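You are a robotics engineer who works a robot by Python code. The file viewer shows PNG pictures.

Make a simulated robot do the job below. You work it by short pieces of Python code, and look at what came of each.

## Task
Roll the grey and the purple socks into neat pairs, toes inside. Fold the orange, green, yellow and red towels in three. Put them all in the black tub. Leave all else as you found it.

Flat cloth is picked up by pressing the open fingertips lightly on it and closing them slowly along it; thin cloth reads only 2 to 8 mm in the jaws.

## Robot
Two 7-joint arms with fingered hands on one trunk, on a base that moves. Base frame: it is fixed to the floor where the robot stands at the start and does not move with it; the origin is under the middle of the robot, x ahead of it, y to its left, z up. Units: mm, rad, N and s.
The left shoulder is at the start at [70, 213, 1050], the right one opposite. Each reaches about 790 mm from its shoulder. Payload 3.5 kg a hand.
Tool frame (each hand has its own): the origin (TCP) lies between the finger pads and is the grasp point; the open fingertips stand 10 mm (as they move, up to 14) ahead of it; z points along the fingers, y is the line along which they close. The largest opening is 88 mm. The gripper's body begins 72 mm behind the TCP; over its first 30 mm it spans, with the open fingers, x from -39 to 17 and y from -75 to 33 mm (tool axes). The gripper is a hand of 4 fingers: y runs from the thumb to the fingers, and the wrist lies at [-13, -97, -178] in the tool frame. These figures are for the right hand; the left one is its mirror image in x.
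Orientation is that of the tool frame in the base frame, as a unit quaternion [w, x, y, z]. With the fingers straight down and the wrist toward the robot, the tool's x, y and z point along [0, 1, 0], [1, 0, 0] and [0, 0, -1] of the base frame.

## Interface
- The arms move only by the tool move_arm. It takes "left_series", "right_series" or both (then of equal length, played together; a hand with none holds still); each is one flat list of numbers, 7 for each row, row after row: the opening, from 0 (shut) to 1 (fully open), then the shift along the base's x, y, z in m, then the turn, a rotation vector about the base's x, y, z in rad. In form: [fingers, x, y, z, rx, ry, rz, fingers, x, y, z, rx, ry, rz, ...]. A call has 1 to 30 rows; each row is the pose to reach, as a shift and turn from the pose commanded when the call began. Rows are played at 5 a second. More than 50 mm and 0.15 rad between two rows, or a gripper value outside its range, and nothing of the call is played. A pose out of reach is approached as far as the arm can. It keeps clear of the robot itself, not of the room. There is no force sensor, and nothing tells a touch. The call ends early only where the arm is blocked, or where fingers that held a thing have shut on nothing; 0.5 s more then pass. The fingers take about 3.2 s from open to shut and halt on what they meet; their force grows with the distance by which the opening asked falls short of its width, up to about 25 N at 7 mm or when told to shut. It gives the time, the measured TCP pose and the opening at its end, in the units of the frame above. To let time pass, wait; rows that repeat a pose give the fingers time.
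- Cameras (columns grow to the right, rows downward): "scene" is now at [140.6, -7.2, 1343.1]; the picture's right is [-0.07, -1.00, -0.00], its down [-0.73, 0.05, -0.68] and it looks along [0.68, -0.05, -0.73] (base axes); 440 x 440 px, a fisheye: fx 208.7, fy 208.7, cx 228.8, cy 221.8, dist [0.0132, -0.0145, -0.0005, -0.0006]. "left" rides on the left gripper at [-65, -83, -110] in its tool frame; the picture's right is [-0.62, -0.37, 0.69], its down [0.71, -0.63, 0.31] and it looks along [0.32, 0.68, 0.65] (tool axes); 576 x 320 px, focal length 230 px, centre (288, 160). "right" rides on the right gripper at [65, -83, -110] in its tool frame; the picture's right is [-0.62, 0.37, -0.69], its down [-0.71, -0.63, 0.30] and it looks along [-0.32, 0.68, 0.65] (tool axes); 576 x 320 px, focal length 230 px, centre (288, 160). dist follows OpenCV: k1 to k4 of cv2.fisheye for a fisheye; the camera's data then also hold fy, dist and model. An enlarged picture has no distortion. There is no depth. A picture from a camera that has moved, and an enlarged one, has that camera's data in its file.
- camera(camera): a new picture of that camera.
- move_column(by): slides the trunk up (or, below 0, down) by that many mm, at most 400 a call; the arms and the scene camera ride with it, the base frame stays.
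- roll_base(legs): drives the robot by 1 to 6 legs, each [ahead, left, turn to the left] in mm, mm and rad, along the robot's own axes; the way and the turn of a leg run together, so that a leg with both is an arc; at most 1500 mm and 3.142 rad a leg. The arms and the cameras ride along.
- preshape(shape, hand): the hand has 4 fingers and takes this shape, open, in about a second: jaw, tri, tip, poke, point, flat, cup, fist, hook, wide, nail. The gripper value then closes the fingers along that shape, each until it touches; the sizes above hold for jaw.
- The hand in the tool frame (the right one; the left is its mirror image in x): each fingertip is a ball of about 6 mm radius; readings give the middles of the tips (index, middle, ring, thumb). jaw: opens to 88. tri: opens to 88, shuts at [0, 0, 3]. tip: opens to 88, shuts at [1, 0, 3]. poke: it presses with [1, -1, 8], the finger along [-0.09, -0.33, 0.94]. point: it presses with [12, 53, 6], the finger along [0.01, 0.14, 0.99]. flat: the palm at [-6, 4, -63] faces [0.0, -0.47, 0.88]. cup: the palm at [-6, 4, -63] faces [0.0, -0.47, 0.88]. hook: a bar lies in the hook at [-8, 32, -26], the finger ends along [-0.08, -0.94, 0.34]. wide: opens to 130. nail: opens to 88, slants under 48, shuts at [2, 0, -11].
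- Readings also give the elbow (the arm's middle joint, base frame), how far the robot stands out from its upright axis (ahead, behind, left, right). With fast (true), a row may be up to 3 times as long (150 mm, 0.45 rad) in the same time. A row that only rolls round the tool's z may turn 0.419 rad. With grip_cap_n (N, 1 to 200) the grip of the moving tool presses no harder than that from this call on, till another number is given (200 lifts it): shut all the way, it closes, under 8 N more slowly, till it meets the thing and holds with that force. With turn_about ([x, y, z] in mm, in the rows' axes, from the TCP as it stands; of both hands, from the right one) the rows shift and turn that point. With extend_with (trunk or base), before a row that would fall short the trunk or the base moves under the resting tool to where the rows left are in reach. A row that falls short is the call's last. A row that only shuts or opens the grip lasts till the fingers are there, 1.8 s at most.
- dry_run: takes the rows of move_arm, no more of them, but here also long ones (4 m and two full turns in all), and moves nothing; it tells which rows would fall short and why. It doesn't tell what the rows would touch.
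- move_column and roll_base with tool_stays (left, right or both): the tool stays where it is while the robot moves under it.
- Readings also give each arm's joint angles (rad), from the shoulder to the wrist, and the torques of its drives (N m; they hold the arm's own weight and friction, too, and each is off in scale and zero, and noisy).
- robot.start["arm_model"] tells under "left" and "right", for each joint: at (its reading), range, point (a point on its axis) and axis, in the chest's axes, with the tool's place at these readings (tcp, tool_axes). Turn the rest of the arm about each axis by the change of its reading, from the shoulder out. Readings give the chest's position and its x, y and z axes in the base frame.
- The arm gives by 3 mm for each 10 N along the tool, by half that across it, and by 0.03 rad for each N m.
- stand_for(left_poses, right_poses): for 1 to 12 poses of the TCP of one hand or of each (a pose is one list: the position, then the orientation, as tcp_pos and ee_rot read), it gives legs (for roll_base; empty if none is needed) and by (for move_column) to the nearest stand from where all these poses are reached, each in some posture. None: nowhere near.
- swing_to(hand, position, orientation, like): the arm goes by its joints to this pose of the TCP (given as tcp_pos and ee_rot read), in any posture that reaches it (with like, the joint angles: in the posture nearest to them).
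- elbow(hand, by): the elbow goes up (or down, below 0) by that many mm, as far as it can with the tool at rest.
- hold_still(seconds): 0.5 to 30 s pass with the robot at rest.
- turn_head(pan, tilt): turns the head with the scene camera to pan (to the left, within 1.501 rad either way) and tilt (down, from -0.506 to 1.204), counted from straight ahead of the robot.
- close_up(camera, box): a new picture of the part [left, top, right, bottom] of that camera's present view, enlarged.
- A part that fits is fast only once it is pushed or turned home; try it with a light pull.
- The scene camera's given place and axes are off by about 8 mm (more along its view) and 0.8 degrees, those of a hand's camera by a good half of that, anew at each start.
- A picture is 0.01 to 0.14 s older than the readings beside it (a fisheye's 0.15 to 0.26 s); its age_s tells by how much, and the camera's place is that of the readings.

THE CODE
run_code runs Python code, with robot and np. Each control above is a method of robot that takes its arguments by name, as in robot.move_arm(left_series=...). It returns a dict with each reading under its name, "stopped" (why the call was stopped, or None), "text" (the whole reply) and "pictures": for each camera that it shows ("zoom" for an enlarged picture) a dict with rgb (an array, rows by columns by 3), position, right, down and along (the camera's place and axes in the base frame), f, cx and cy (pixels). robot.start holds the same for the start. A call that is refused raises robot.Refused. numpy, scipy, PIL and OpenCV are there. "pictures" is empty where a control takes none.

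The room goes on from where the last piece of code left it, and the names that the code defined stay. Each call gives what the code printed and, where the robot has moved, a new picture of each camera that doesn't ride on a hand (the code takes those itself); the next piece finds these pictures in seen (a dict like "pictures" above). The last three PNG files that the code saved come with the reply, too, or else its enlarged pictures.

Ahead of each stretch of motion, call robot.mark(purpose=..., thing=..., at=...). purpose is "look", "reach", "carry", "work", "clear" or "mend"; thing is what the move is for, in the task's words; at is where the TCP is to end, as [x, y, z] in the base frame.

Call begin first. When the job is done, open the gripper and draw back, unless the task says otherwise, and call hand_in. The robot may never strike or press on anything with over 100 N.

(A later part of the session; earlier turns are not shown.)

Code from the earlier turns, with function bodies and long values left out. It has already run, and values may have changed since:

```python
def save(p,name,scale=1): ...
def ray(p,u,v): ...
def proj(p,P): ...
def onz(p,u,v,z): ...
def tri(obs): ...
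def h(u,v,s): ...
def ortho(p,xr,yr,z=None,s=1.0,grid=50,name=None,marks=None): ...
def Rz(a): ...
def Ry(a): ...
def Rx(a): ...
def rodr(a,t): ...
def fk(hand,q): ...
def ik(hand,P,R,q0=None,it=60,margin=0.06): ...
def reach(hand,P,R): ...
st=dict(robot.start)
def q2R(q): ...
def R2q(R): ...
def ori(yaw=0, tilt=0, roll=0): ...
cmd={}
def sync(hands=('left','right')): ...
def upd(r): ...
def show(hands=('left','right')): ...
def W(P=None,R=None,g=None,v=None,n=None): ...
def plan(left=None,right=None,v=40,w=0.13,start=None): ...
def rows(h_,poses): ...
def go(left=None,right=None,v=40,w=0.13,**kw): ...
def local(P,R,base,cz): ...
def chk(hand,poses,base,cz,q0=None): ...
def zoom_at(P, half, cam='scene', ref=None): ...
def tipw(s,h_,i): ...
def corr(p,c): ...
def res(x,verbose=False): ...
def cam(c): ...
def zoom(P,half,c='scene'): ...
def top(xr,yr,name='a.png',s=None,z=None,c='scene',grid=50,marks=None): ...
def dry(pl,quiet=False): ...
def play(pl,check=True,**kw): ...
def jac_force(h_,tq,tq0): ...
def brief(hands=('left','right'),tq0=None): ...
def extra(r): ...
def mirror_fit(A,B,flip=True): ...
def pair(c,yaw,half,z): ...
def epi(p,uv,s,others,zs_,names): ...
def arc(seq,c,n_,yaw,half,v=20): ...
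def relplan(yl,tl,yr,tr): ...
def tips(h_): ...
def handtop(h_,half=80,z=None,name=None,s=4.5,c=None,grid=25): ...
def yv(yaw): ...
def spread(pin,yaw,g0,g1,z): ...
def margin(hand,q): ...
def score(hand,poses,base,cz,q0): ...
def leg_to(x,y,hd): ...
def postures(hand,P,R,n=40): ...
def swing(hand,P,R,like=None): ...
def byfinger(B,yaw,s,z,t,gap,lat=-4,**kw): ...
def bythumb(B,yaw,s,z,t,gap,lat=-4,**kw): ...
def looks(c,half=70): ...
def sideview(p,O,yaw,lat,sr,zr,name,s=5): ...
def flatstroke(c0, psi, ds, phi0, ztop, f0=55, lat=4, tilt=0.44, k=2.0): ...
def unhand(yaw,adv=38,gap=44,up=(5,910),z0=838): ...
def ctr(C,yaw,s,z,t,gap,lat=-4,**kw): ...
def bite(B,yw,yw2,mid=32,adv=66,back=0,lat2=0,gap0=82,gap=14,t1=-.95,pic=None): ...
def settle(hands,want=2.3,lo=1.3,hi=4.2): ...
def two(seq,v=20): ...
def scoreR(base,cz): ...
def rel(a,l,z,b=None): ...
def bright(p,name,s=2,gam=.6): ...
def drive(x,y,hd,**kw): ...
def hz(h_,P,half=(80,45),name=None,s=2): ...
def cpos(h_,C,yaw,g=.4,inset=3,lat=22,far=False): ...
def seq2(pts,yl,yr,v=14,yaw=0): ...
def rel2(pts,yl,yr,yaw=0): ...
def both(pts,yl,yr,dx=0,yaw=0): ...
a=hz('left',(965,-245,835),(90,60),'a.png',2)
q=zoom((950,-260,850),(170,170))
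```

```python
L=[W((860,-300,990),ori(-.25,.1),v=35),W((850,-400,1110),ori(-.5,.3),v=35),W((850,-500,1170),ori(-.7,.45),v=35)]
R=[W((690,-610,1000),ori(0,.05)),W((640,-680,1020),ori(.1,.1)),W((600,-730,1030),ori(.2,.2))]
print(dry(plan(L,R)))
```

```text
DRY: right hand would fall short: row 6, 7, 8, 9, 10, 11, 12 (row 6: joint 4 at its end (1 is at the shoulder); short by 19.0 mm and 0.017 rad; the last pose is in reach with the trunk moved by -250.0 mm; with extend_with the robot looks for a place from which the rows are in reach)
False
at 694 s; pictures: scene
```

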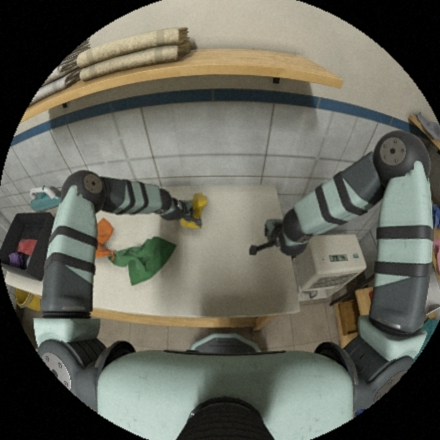

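```python
robot.mark(purpose='work',thing='hang out the yellow towel',at=[850,-490,1170])
L=[W((860,-300,990),ori(-.25,.1),v=35),W((850,-400,1110),ori(-.5,.3),v=35),W((850,-490,1170),ori(-.7,.45),v=35)]
R=[W((740,-610,975),ori(0,.05)),W((740,-680,975),ori(.1,.1)),W((730,-740,975),ori(.3,.2))]
go(L,R)
brief()
q=cam('left'); save(q,'a.png',1.6)
q=cam('right'); save(q,'c.png',1.6)
q=zoom((860,-470,980),(240,240)); save(q,'b.png',2)
```

```text
left cmd z 1170.0 err [ 0.5 -2.1  0.4] w 6.0 tips z [3.2 2.2 0.8 1.6] y [ 8.7  6.8  2.4 -4.9] 
right cmd z 975.0 err [ 0.7 -2.5  0. ] w 25.6 tips z [2.6 2.9 0.1 3.2] y [ 18.9  19.   18.7 -20.2]
at 698 s; pictures: scene, a.png, c.png, b.png
```

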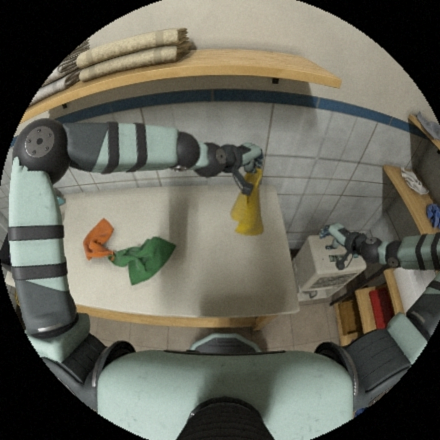

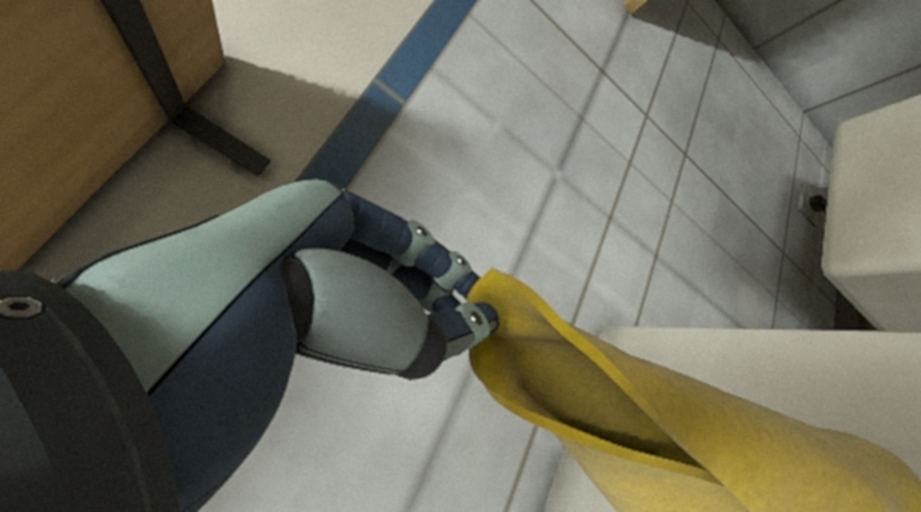

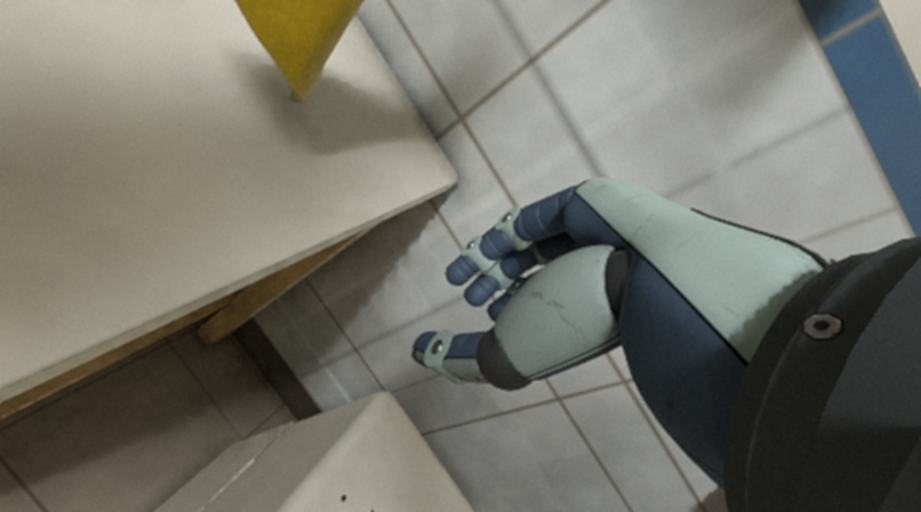

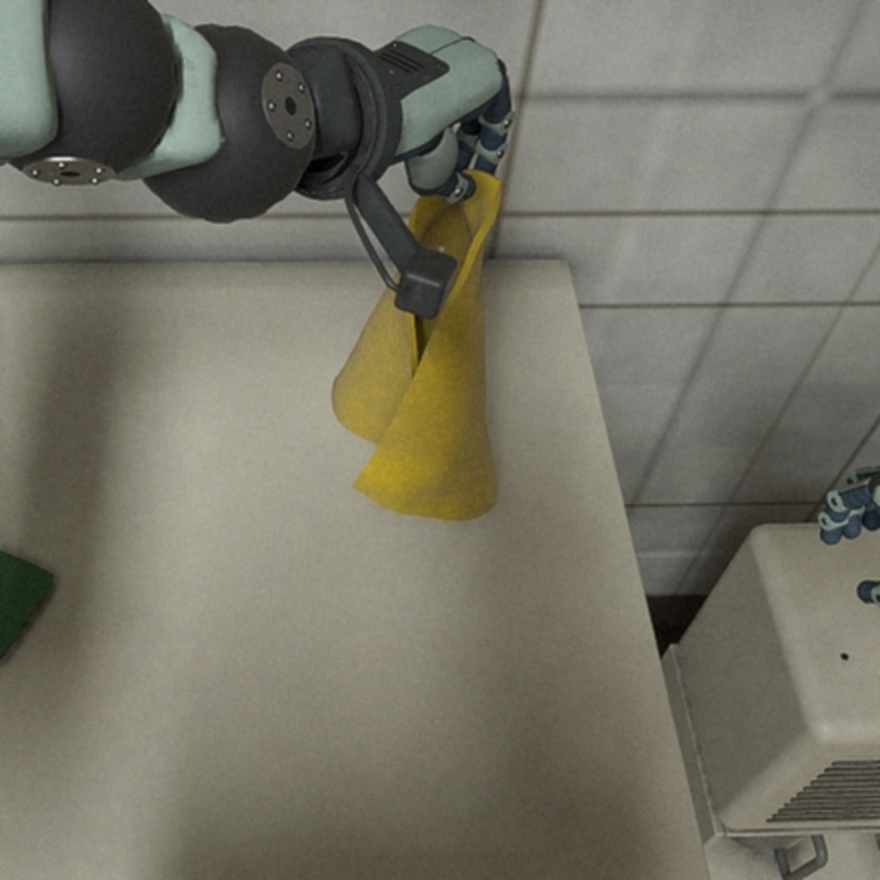

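```python
q=zoom((860,-470,980),(240,240)); save(q,'b.png',2)
o,d=ray(q,355/2,487/2)
Pp=np.array(st['left_tcp_pos'])
for z in range(880,1040,20):
    X=o+d*(z-o[2])/d[2]; print(z,X.round(),np.linalg.norm(X-Pp).round())
pr_=cam('right'); print('tip',onz(pr_,298/1.6,98/1.6,820).round())
print(st['left_elbow'],st['chest position'],np.round(st['left_joint angles'],2))
```

```text
880 [ 848. -444.  880.] 294.0
900 [ 835. -443.  900.] 275.0
920 [ 821. -442.  920.] 257.0
940 [ 808. -441.  940.] 240.0
960 [ 795. -440.  960.] 224.0
980 [ 781. -439.  980.] 210.0
1000 [ 768. -438. 1000.] 197.0
1020 [ 754. -437. 1020.] 187.0
tip [ 918. -519.  820.]
[576.1, -171.9, 1439.9] [275.8, -410.0, 1259.5] [ 2.3   0.14  0.8   1.72  0.15  0.27 -0.62]
at 702 s; pictures: b.png
```

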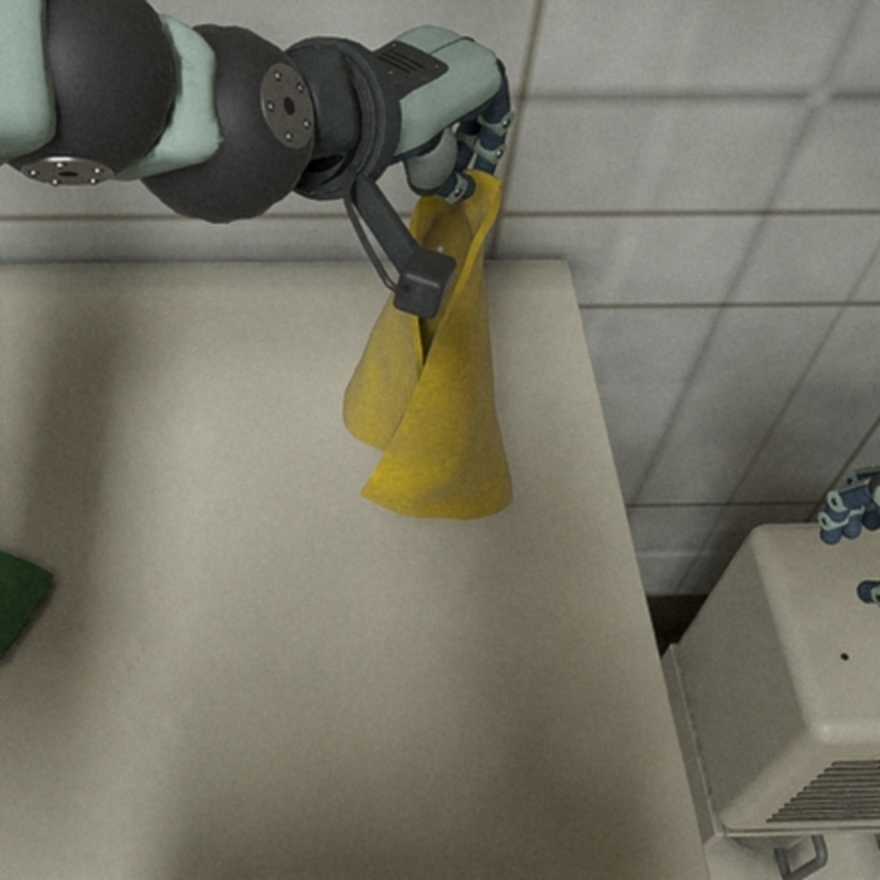

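```python
robot.mark(purpose='work',thing='trail the yellow towel down',at=[800,-370,960])
L=[W((790,-550,1165),ori(-.75,.45),v=25),W((780,-545,1130),ori(-.75,.4),v=18),W((790,-470,1060),ori(-.7,.3),v=25),W((805,-375,965),ori(-.6,.15),v=25)]
go(L)
brief(['left'])
q=cam('right'); save(q,'c.png',1.6)
q=zoom((810,-470,860),(220,220)); save(q,'b.png',2)
q=cam('left'); save(q,'a.png',1.6)
```

```text
left cmd z 965.0 err [ 0.3 -0.4  0.3] w 5.5 tips z [2.7 1.6 0.8 1.6] y [ 8.6  4.6  2.4 -4.9]
at 706 s; pictures: scene, c.png, b.png, a.png
```

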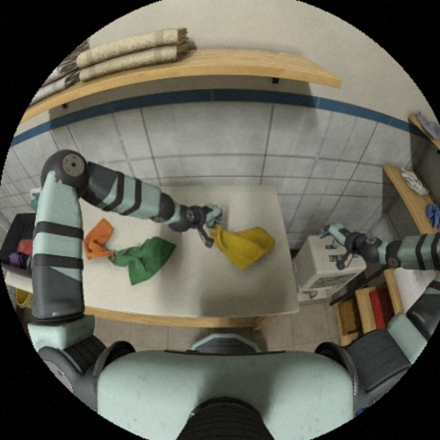

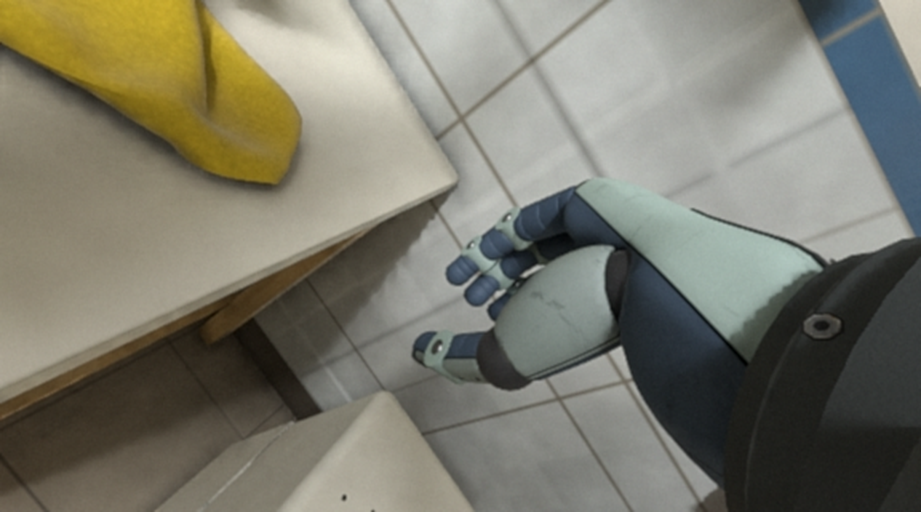

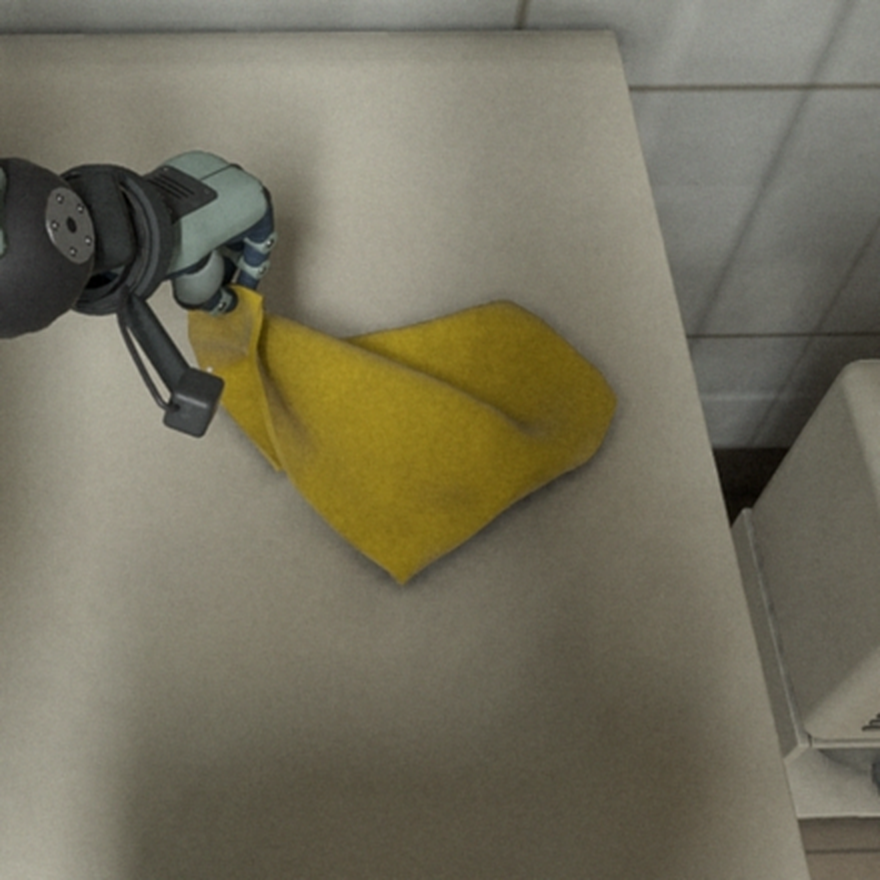

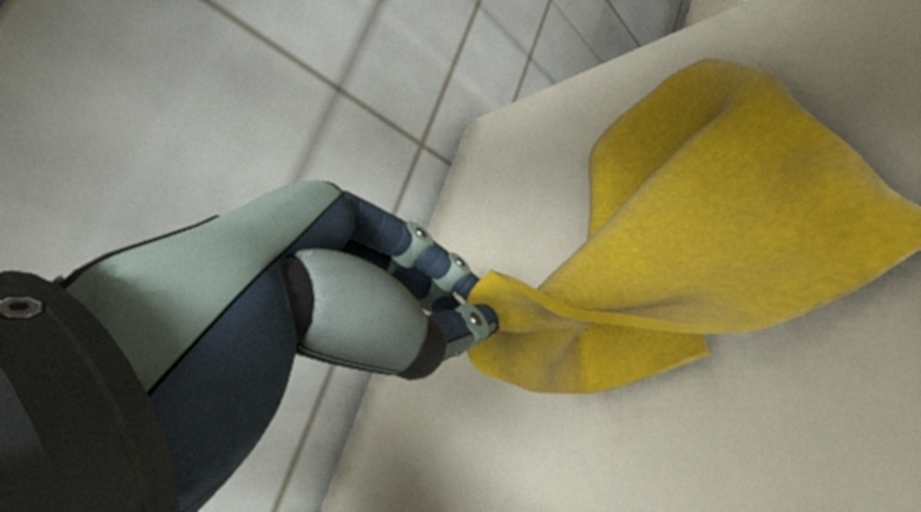

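```python
top((620,940),(-660,-340),'a.png',z=824,grid=25)
q=zoom((810,-470,860),(220,220)); print(onz(q,403/2,585/2,824).round(1))
```

```text
[ 700.3 -472.8  824. ]
at 706 s; pictures: a.png
```

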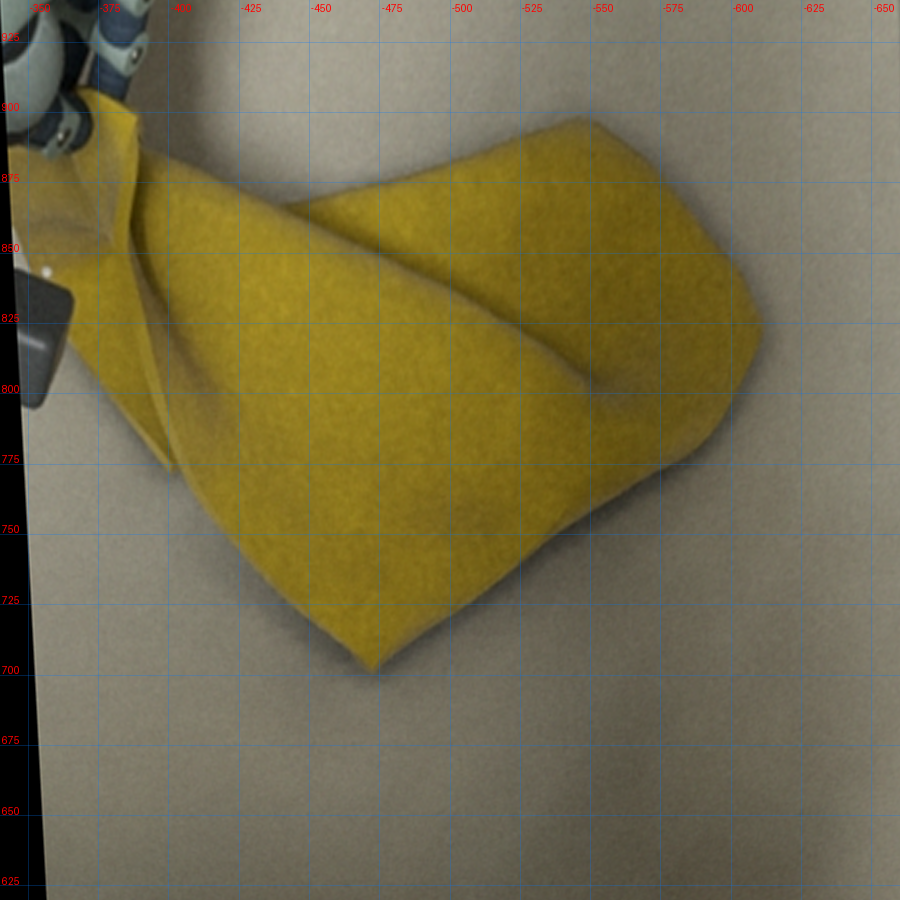

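```python
robot.mark(purpose='reach',thing='second yellow towel corner',at=[732,-469,830])
go(right=[W((730,-600,925),ori(.35,.05),.35),W((732,-490,875),ori(.35,0),.35),W((732,-470,858),ori(.35,0),.35,v=20)])
brief(['right'])
handtop('right',70,z=824,name='a.png',s=6); q=cam('right'); save(q,'b.png',1.6)
```

```text
right cmd z 858.0 err [ 0.4 -1.3  0.8] w 30.3 tips z [ 3.1  2.9 -0.3  2.9] y [ 21.1  20.4  21.8 -22.1]
at 710 s; pictures: scene, a.png, b.png
```

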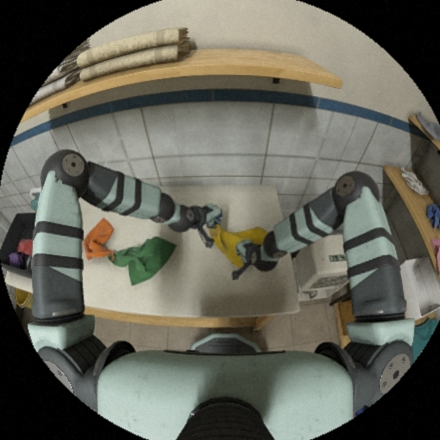

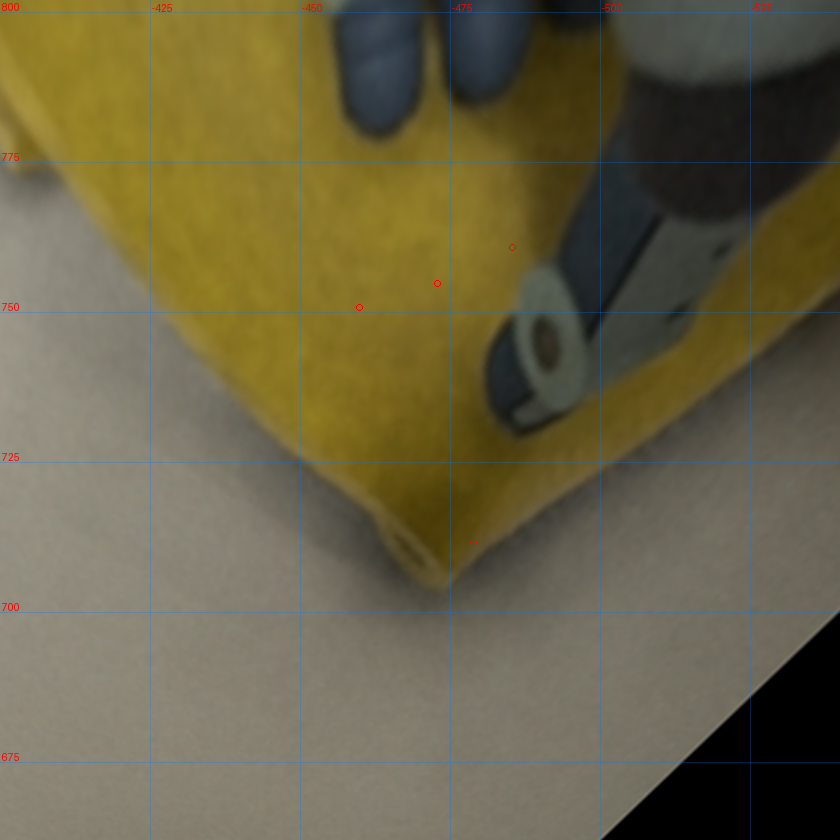

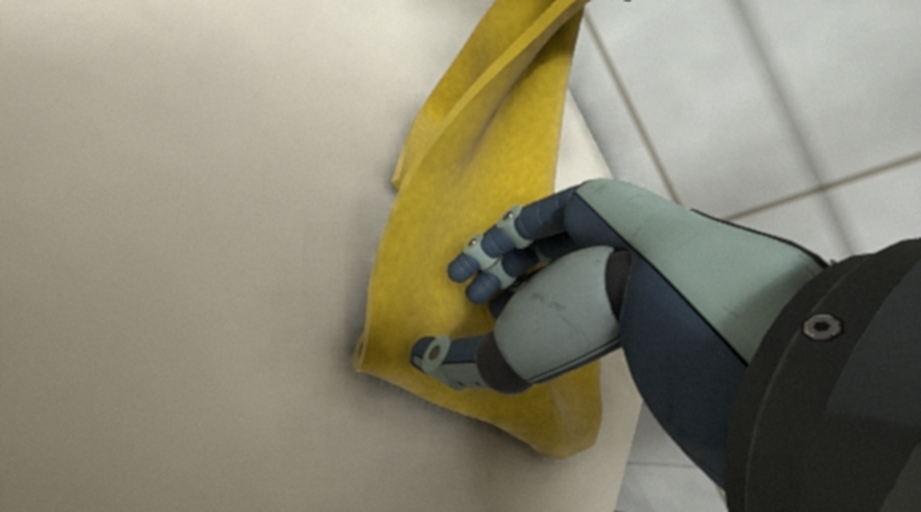

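```python
q=hz('right',(712,-468,824),(50,30),'a.png',2)
```

```text
at 710 s; pictures: a.png
```

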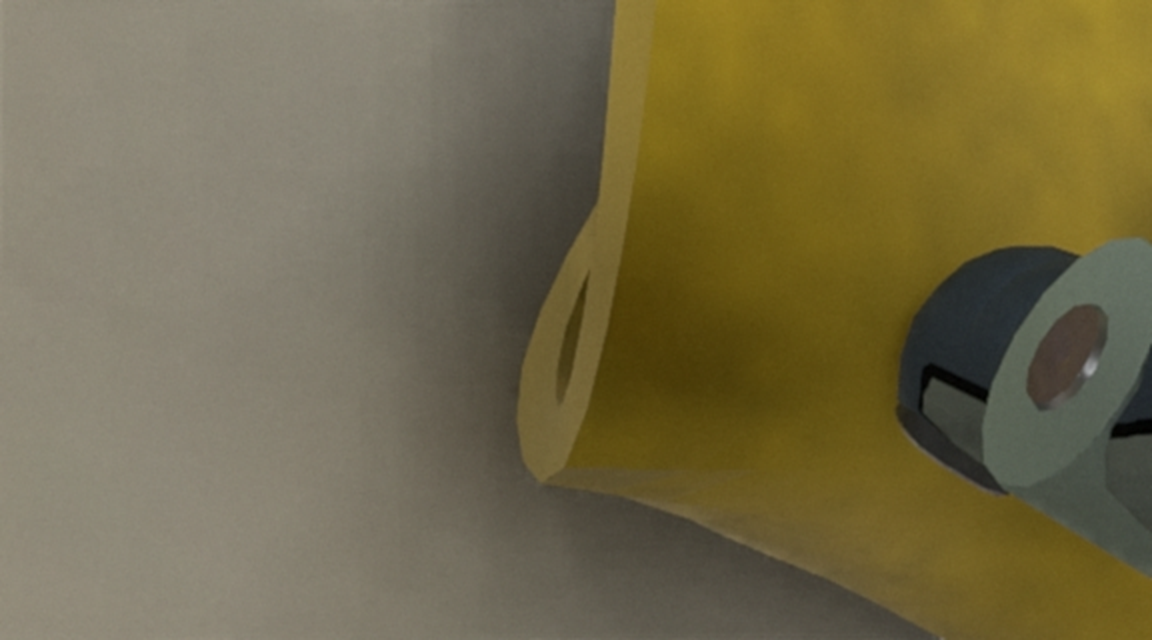

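```python
robot.mark(purpose='work',thing='free the tucked yellow corner',at=[860,-320,975])
go(left=[W((812,-368,1030),ori(-.6,.2),v=25),W((825,-350,1060),ori(-.6,.2),v=20)],right=[W((715,-495,885),ori(.35,0)),W((712,-500,890),ori(.35,0))])
q=cam('right'); save(q,'a.png',1.6)
q=cam('left'); save(q,'b.png',1.6)
```

```text
at 712 s; pictures: scene, a.png, b.png
```

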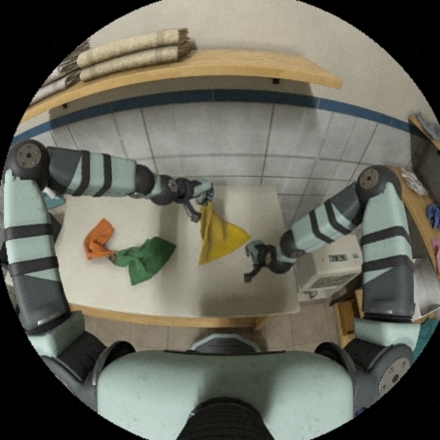

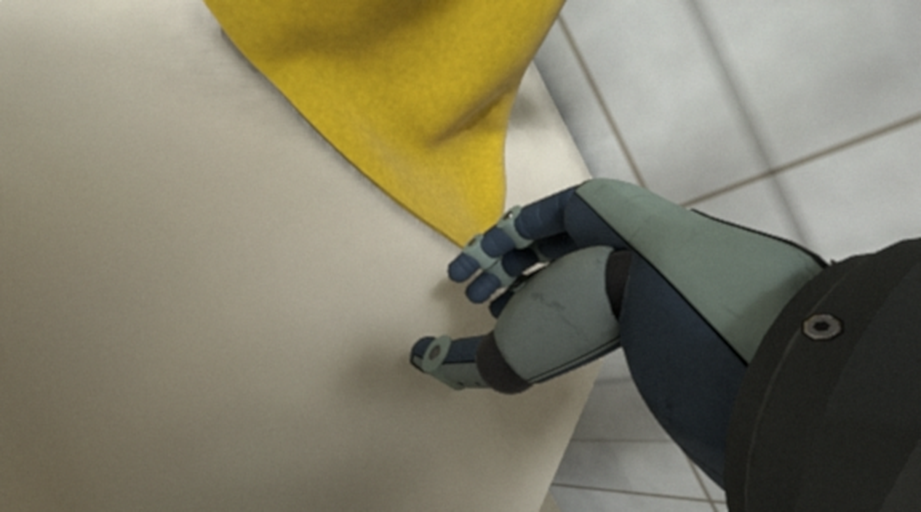

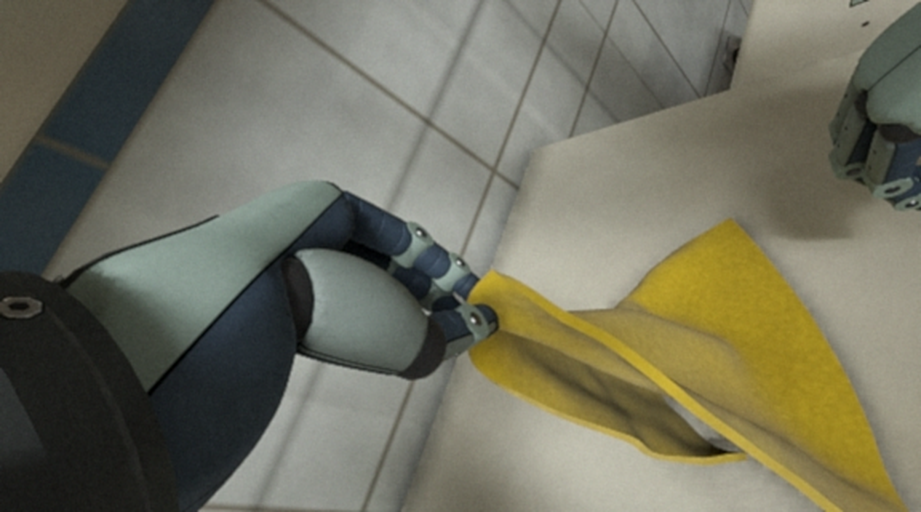

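```python
q=zoom((790,-420,880),(200,200)); save(q,'b.png',2)
top((620,940),(-600,-280),'a.png',z=824,grid=25)
```

```text
at 714 s; pictures: b.png, a.png
```

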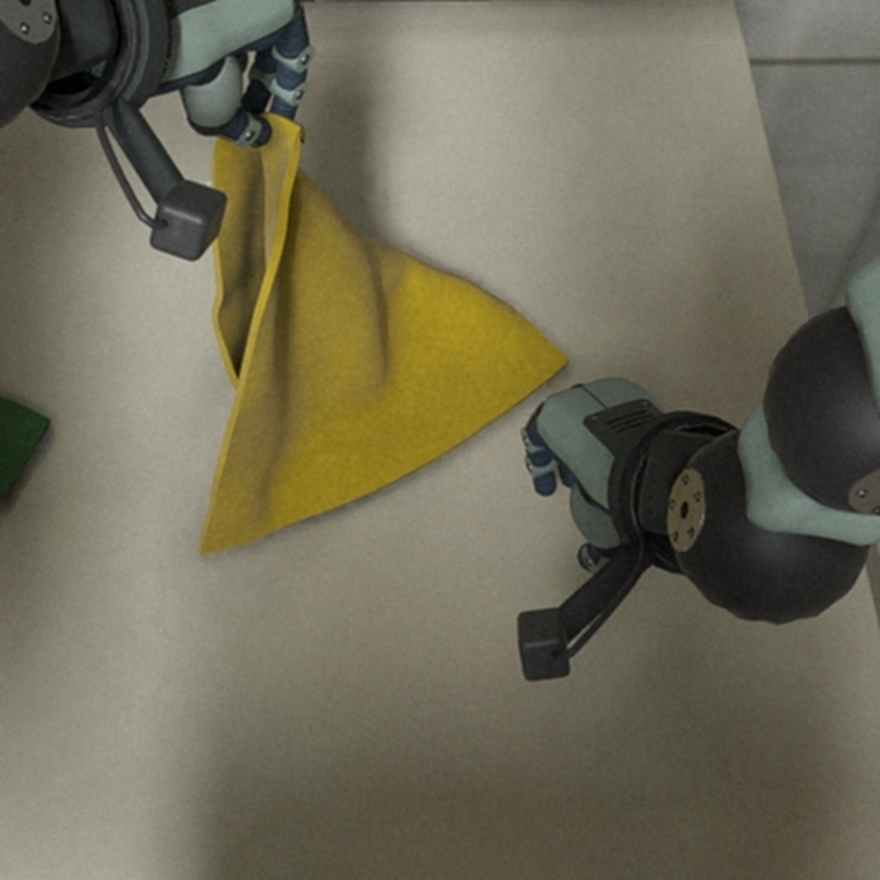

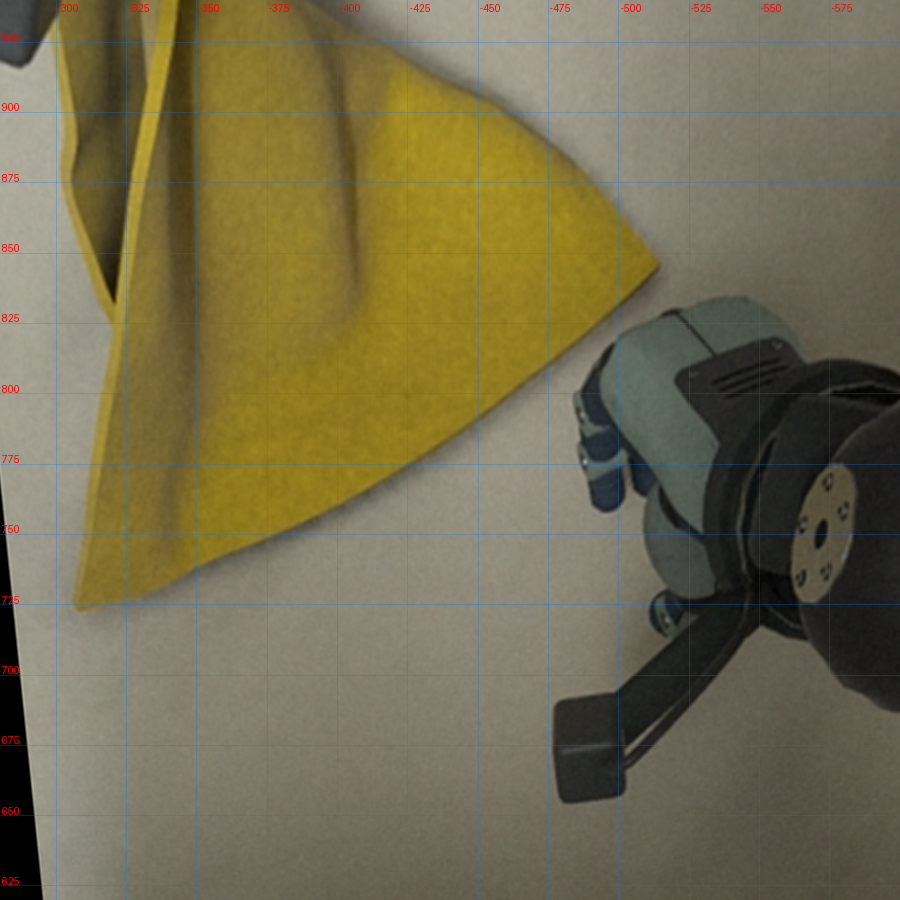

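```python
robot.mark(purpose='work',thing='lay the yellow corner down behind',at=[935,-240,880])
go(left=[W((870,-305,1000),ori(-.7,.2),v=25),W((915,-260,930),ori(-.9,.2),v=25),W((935,-240,875),ori(-1.0,.2),v=20)])
q=zoom((850,-360,860),(220,220)); save(q,'b.png',2)
q=cam('left'); save(q,'a.png',1.6)
```

```text
at 717 s; pictures: scene, b.png, a.png
```

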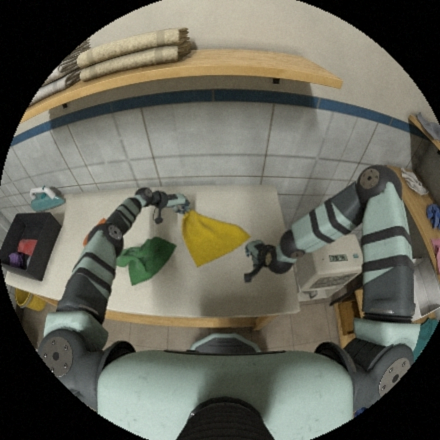

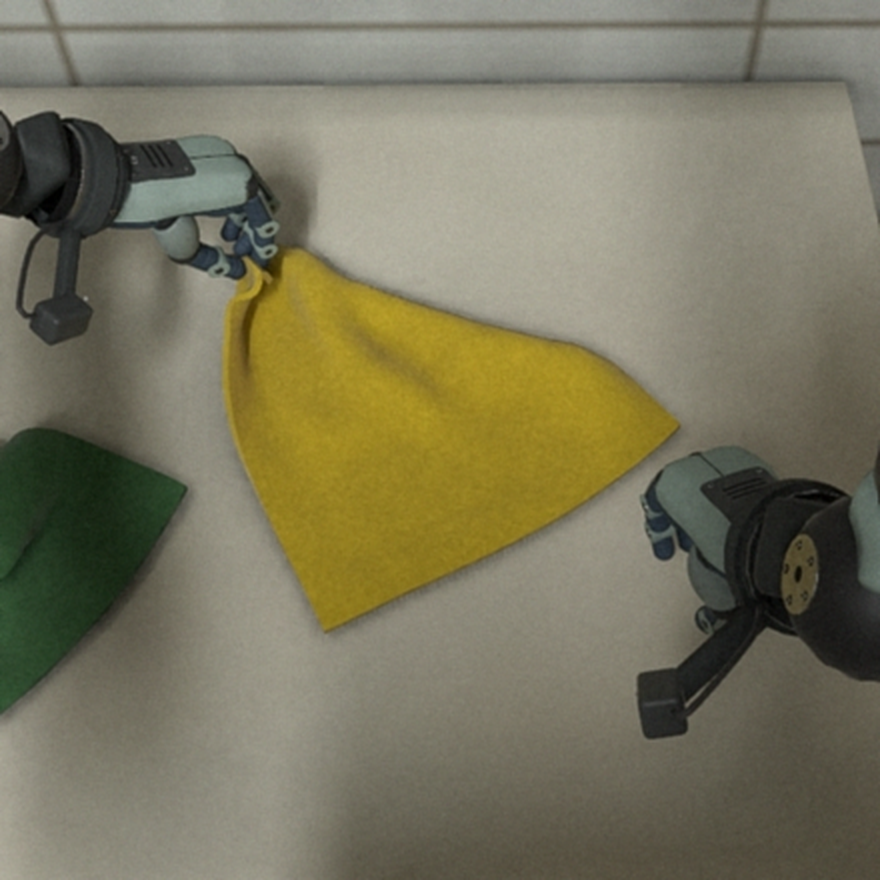

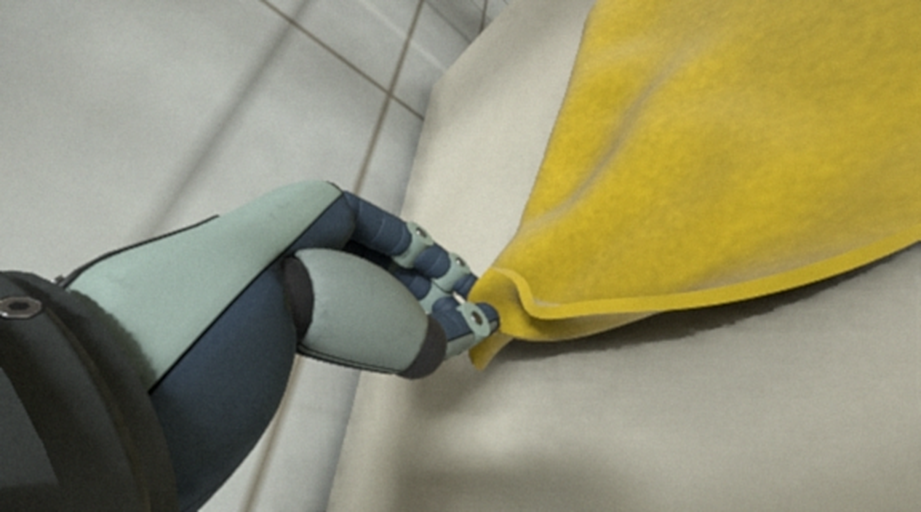

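```python
q=zoom((850,-360,860),(220,220))
CL=onz(q,324/2,631/2,823)[:2]; CR=onz(q,681/2,426/2,823)[:2]
e=CL-CR; yaw=np.arctan2(-e[0],e[1]); print(CL,CR,np.linalg.norm(e),yaw)
PL=cpos('left',CL,yaw,inset=5); PR=cpos('right',CR,yaw,inset=5); print(PL,PR)
L=[W((937,-232,885),g=.3,n=3),W((925,-225,915),ori(-.8,.1),.4),W((820,-275,915),ori(-.1,0),.4),W((*PL,862),ori(yaw-.1,0),.4)]
R=[W(n=1),W(n=1),W((800,-505,895),ori(yaw,0),.4),W((*PR,862),ori(yaw,0),.4)]
print(dry(plan(L,R)))
```

```text
[ 714.32458305 -304.45072483] [ 848.96249617 -511.62544356] 247.08041551402982 0.576288166027123
[ 750.29356515 -307.31294884] [ 860.95520251 -477.59406107]
DRY: every row is in reach
True
at 717 s; pictures: scene, 1376_zoom.png
```

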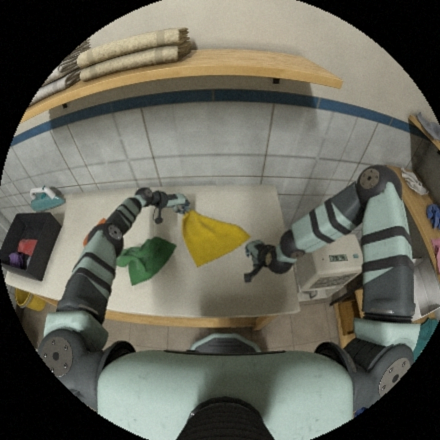

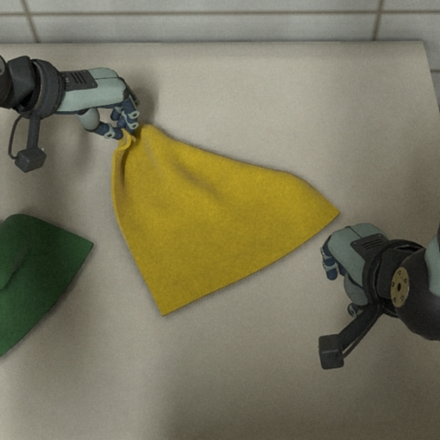

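```python
robot.mark(purpose='reach',thing='near corners of the yellow towel',at=[*PL,830])
L=[W((937,-232,882),g=.3,n=4),W((925,-222,915),ori(-.8,.1),.4),W((820,-275,915),ori(-.1,0),.4),W((*PL,860),ori(yaw,0),.4)]
R=[W(n=1),W(n=1),W((810,-510,900),ori(yaw,0),.4),W((*PR,860),ori(yaw,0),.4)]
go(L,R); brief()
handtop('left',70,z=823,name='a.png',s=5); handtop('right',70,z=823,name='b.png',s=5)
```

```text
left cmd z 860.0 err [ 1.  -1.   0.1] w 33.8 tips z [3.2 3.6 0.1 3.4] y [ 22.8  23.2  24.2 -23.7] 
right cmd z 860.0 err [ 0.6 -2.   0.8] w 34.9 tips z [3.3 3.9 0.2 2.1] y [ 25.2  23.   23.3 -24.3]
at 722 s; pictures: scene, a.png, b.png
```

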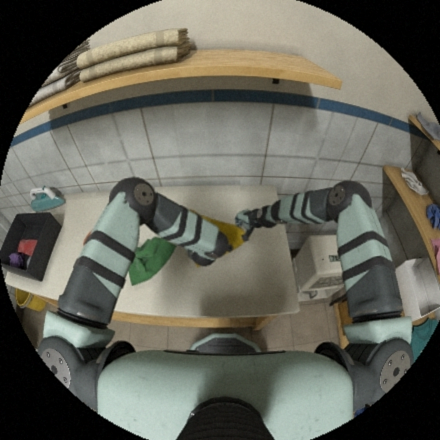

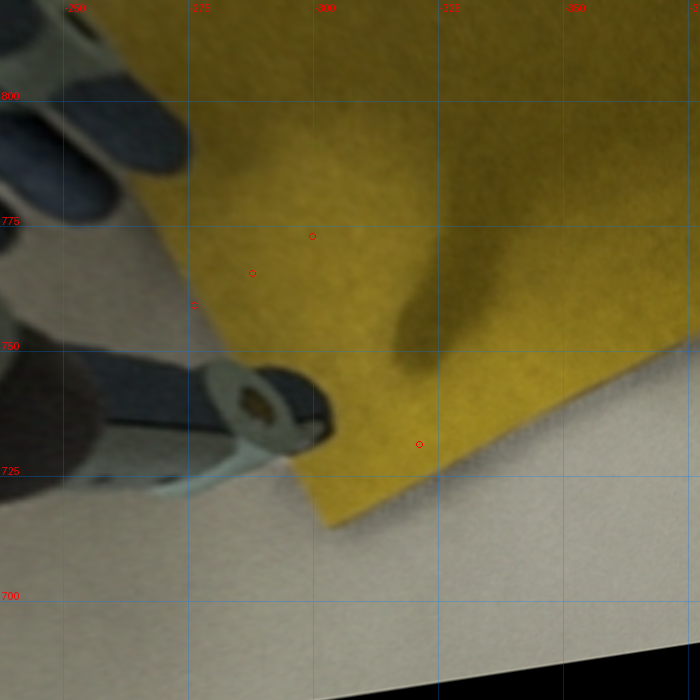

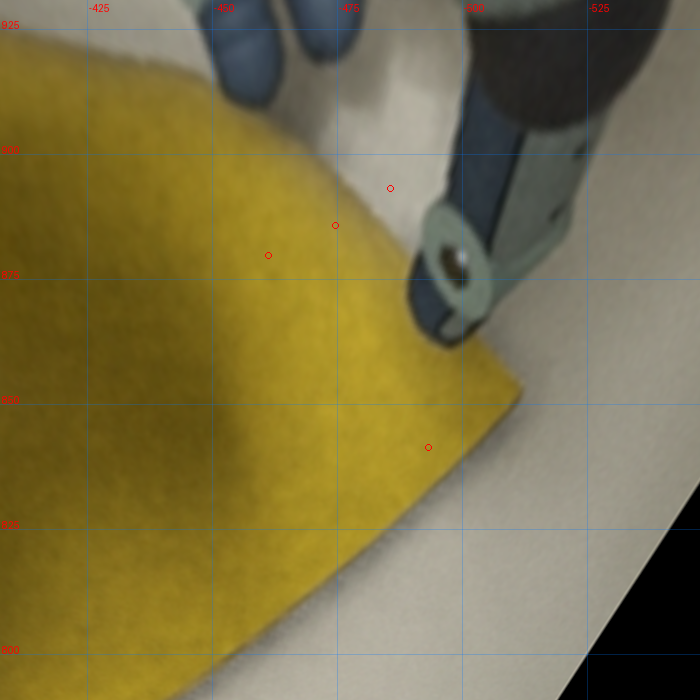

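```python
PR2=cpos('right',(852,-512),.72,inset=5,lat=24); PL2=cpos('left',(714.5,-303),.53,inset=4.5,lat=23); print(PL2,PR2)
go(left=[W((*PL2,840),ori(.53,0)),W((*PL2,829.5),v=6)],right=[W((*PR2,840),ori(.72,0)),W((*PR2,829.5),v=6)])
brief(); settle(['left','right'],want=3,lo=2,hi=5)
go(left=[W(g=0,n=8)],right=[W(g=0,n=8)],grip_cap_n=12); brief()
hz('left',cmd['left'][0],(80,45),'a.png',1.5); hz('right',cmd['right'][0],(80,45),'b.png',1.5)
```

```text
[ 750.37214553 -308.63907573] [ 857.67641173 -475.09826088]
left cmd z 829.5 err [ 1.3 -0.7  3.6] w 34.4 tips z [3.2 3.4 0.1 2.4] y [ 22.8  22.4  24.2 -23.8] 
right cmd z 829.5 err [ 0.8 -1.8  2.7] w 35.2 tips z [3.3 2.9 0.2 2.1] y [ 25.2  22.4  23.3 -24.3] 
left cmd z 829.5 err [ 2.3 -0.5  2.9] w 11.4 tips z [ 3.8  1.8  0.4 -1.2] y [10.9 10.9  7.2 -3.4] 
right cmd z 829.5 err [ 1.  -1.6  2. ] w 11.2 tips z [2.8 1.5 0.2 0.5] y [11.2 10.   6.8 -3.5]
at 725 s; pictures: scene, a.png, b.png
```

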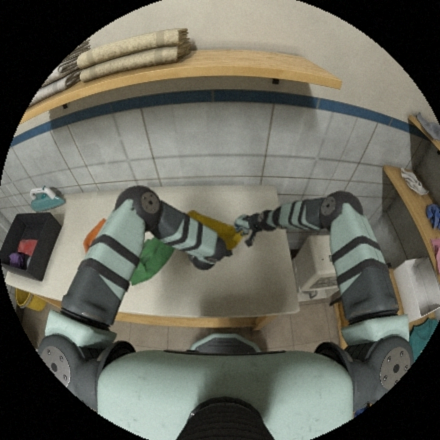

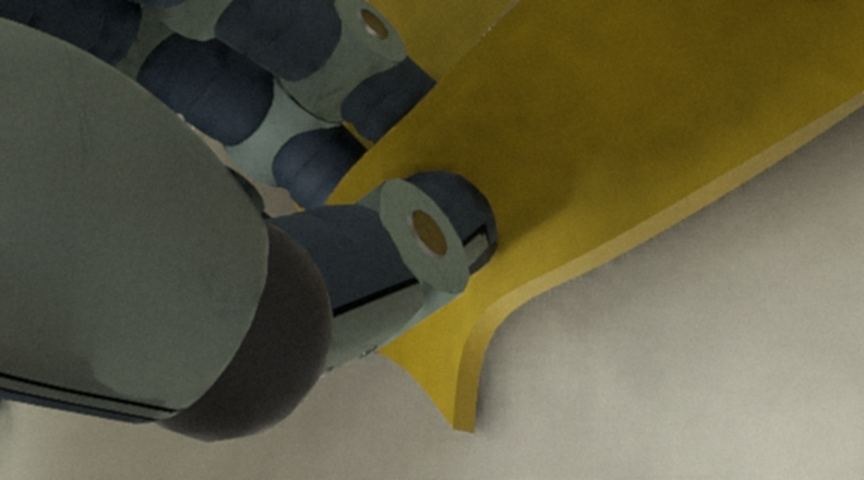

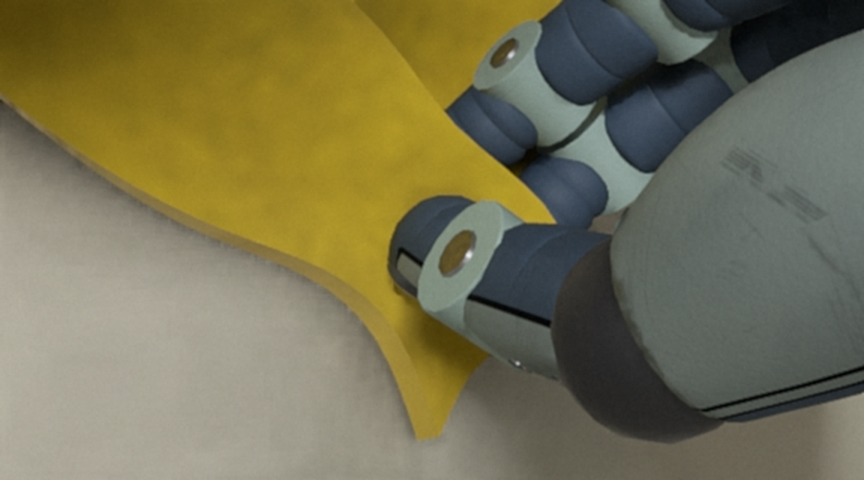

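```python
robot.mark(purpose='work',thing='shake out the yellow towel',at=[880,-345,1095])
def pair(c,z,yaw,tilt,half=99.5,dy=(0,0),**kw):
    n=np.array([-np.sin(yaw),np.cos(yaw)]); c=np.array(c,float)
    return W((*(c+half*n),z),ori(yaw+dy[0],tilt),**kw),W((*(c-half*n),z),ori(yaw+dy[1],tilt),**kw)
def pgo(ps,**kw): return go([p[0] for p in ps],[p[1] for p in ps],**kw)
ps=[pair((806,-392),860,.57,0,dy=(-.03,.1),v=15),pair((835,-405),950,.4,.05,v=32),pair((865,-430),1040,.15,.15,v=32),pair((880,-445),1095,0,.25,v=25)]
pgo(ps); brief()
q=zoom((880,-445,960),(220,220)); save(q,'a.png',2)
```

```text
left cmd z 1095.0 err [ 0.1 -0.1  0.4] w 6.6 tips z [4.3 2.3 0.  1.3] y [10.9  9.2  4.3 -3.3] 
right cmd z 1095.0 err [ 0.4 -1.3  0.7] w 7.5 tips z [ 3.5  3.9 -0.8 -0.6] y [10.4  8.9  5.4 -3.7]
at 730 s; pictures: scene, a.png
```

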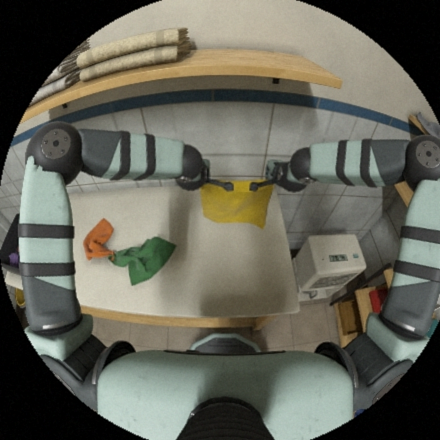

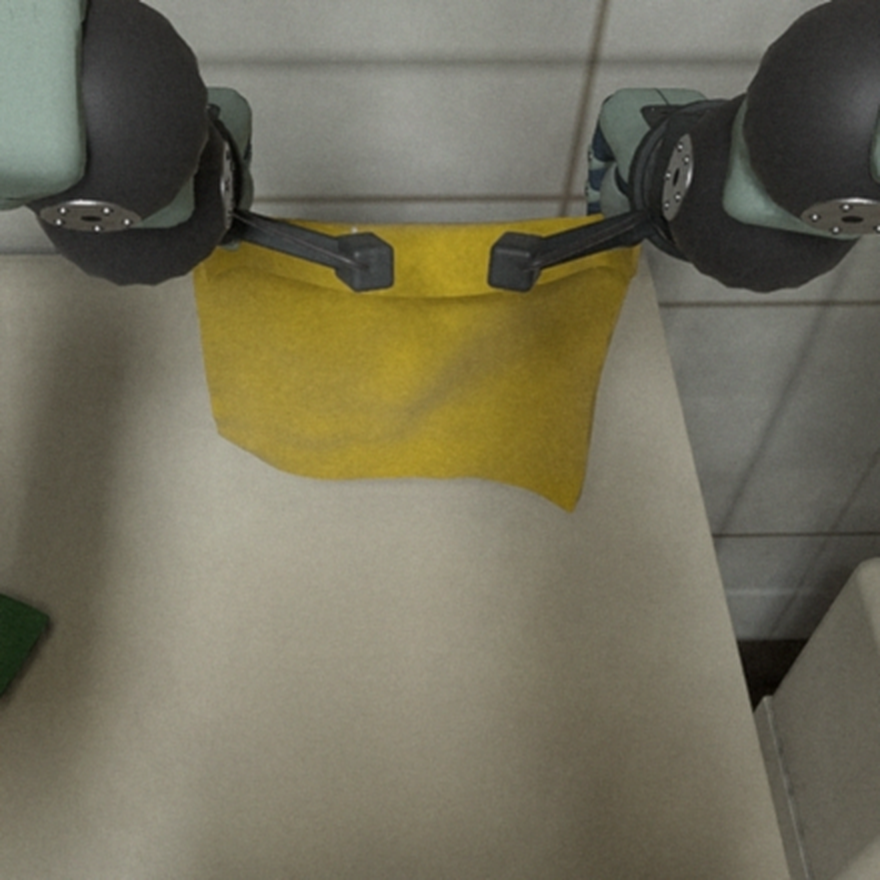

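```python
robot.mark(purpose='work',thing='lay the yellow towel flat',at=[640,-345,840])
ps=[pair((890,-445),1068,0,.25,v=15),pair((850,-445),1040,0,.25,v=22),pair((790,-445),1000,0,.25,v=28),pair((720,-445),925,0,.2,v=30),pair((668,-445),865,0,.1,v=25),pair((640,-445),842,0,0,v=16)]
pgo(ps); brief()
top((580,940),(-625,-265),'a.png',z=823,grid=25)
q=cam('left'); save(q,'b.png',1.5); q=cam('right'); save(q,'c.png',1.5)
```

```text
left cmd z 842.0 err [ 1.  -0.9 -0.2] w 6.5 tips z [3.5 2.3 0.  0.6] y [11.3  9.2  4.3 -4.2] 
right cmd z 842.0 err [-0.4 -0.7  1.3] w 6.8 tips z [ 3.5  3.9 -0.9  0.5] y [10.4  8.9  4.  -3.1]
at 735 s; pictures: scene, a.png, b.png, c.png
```

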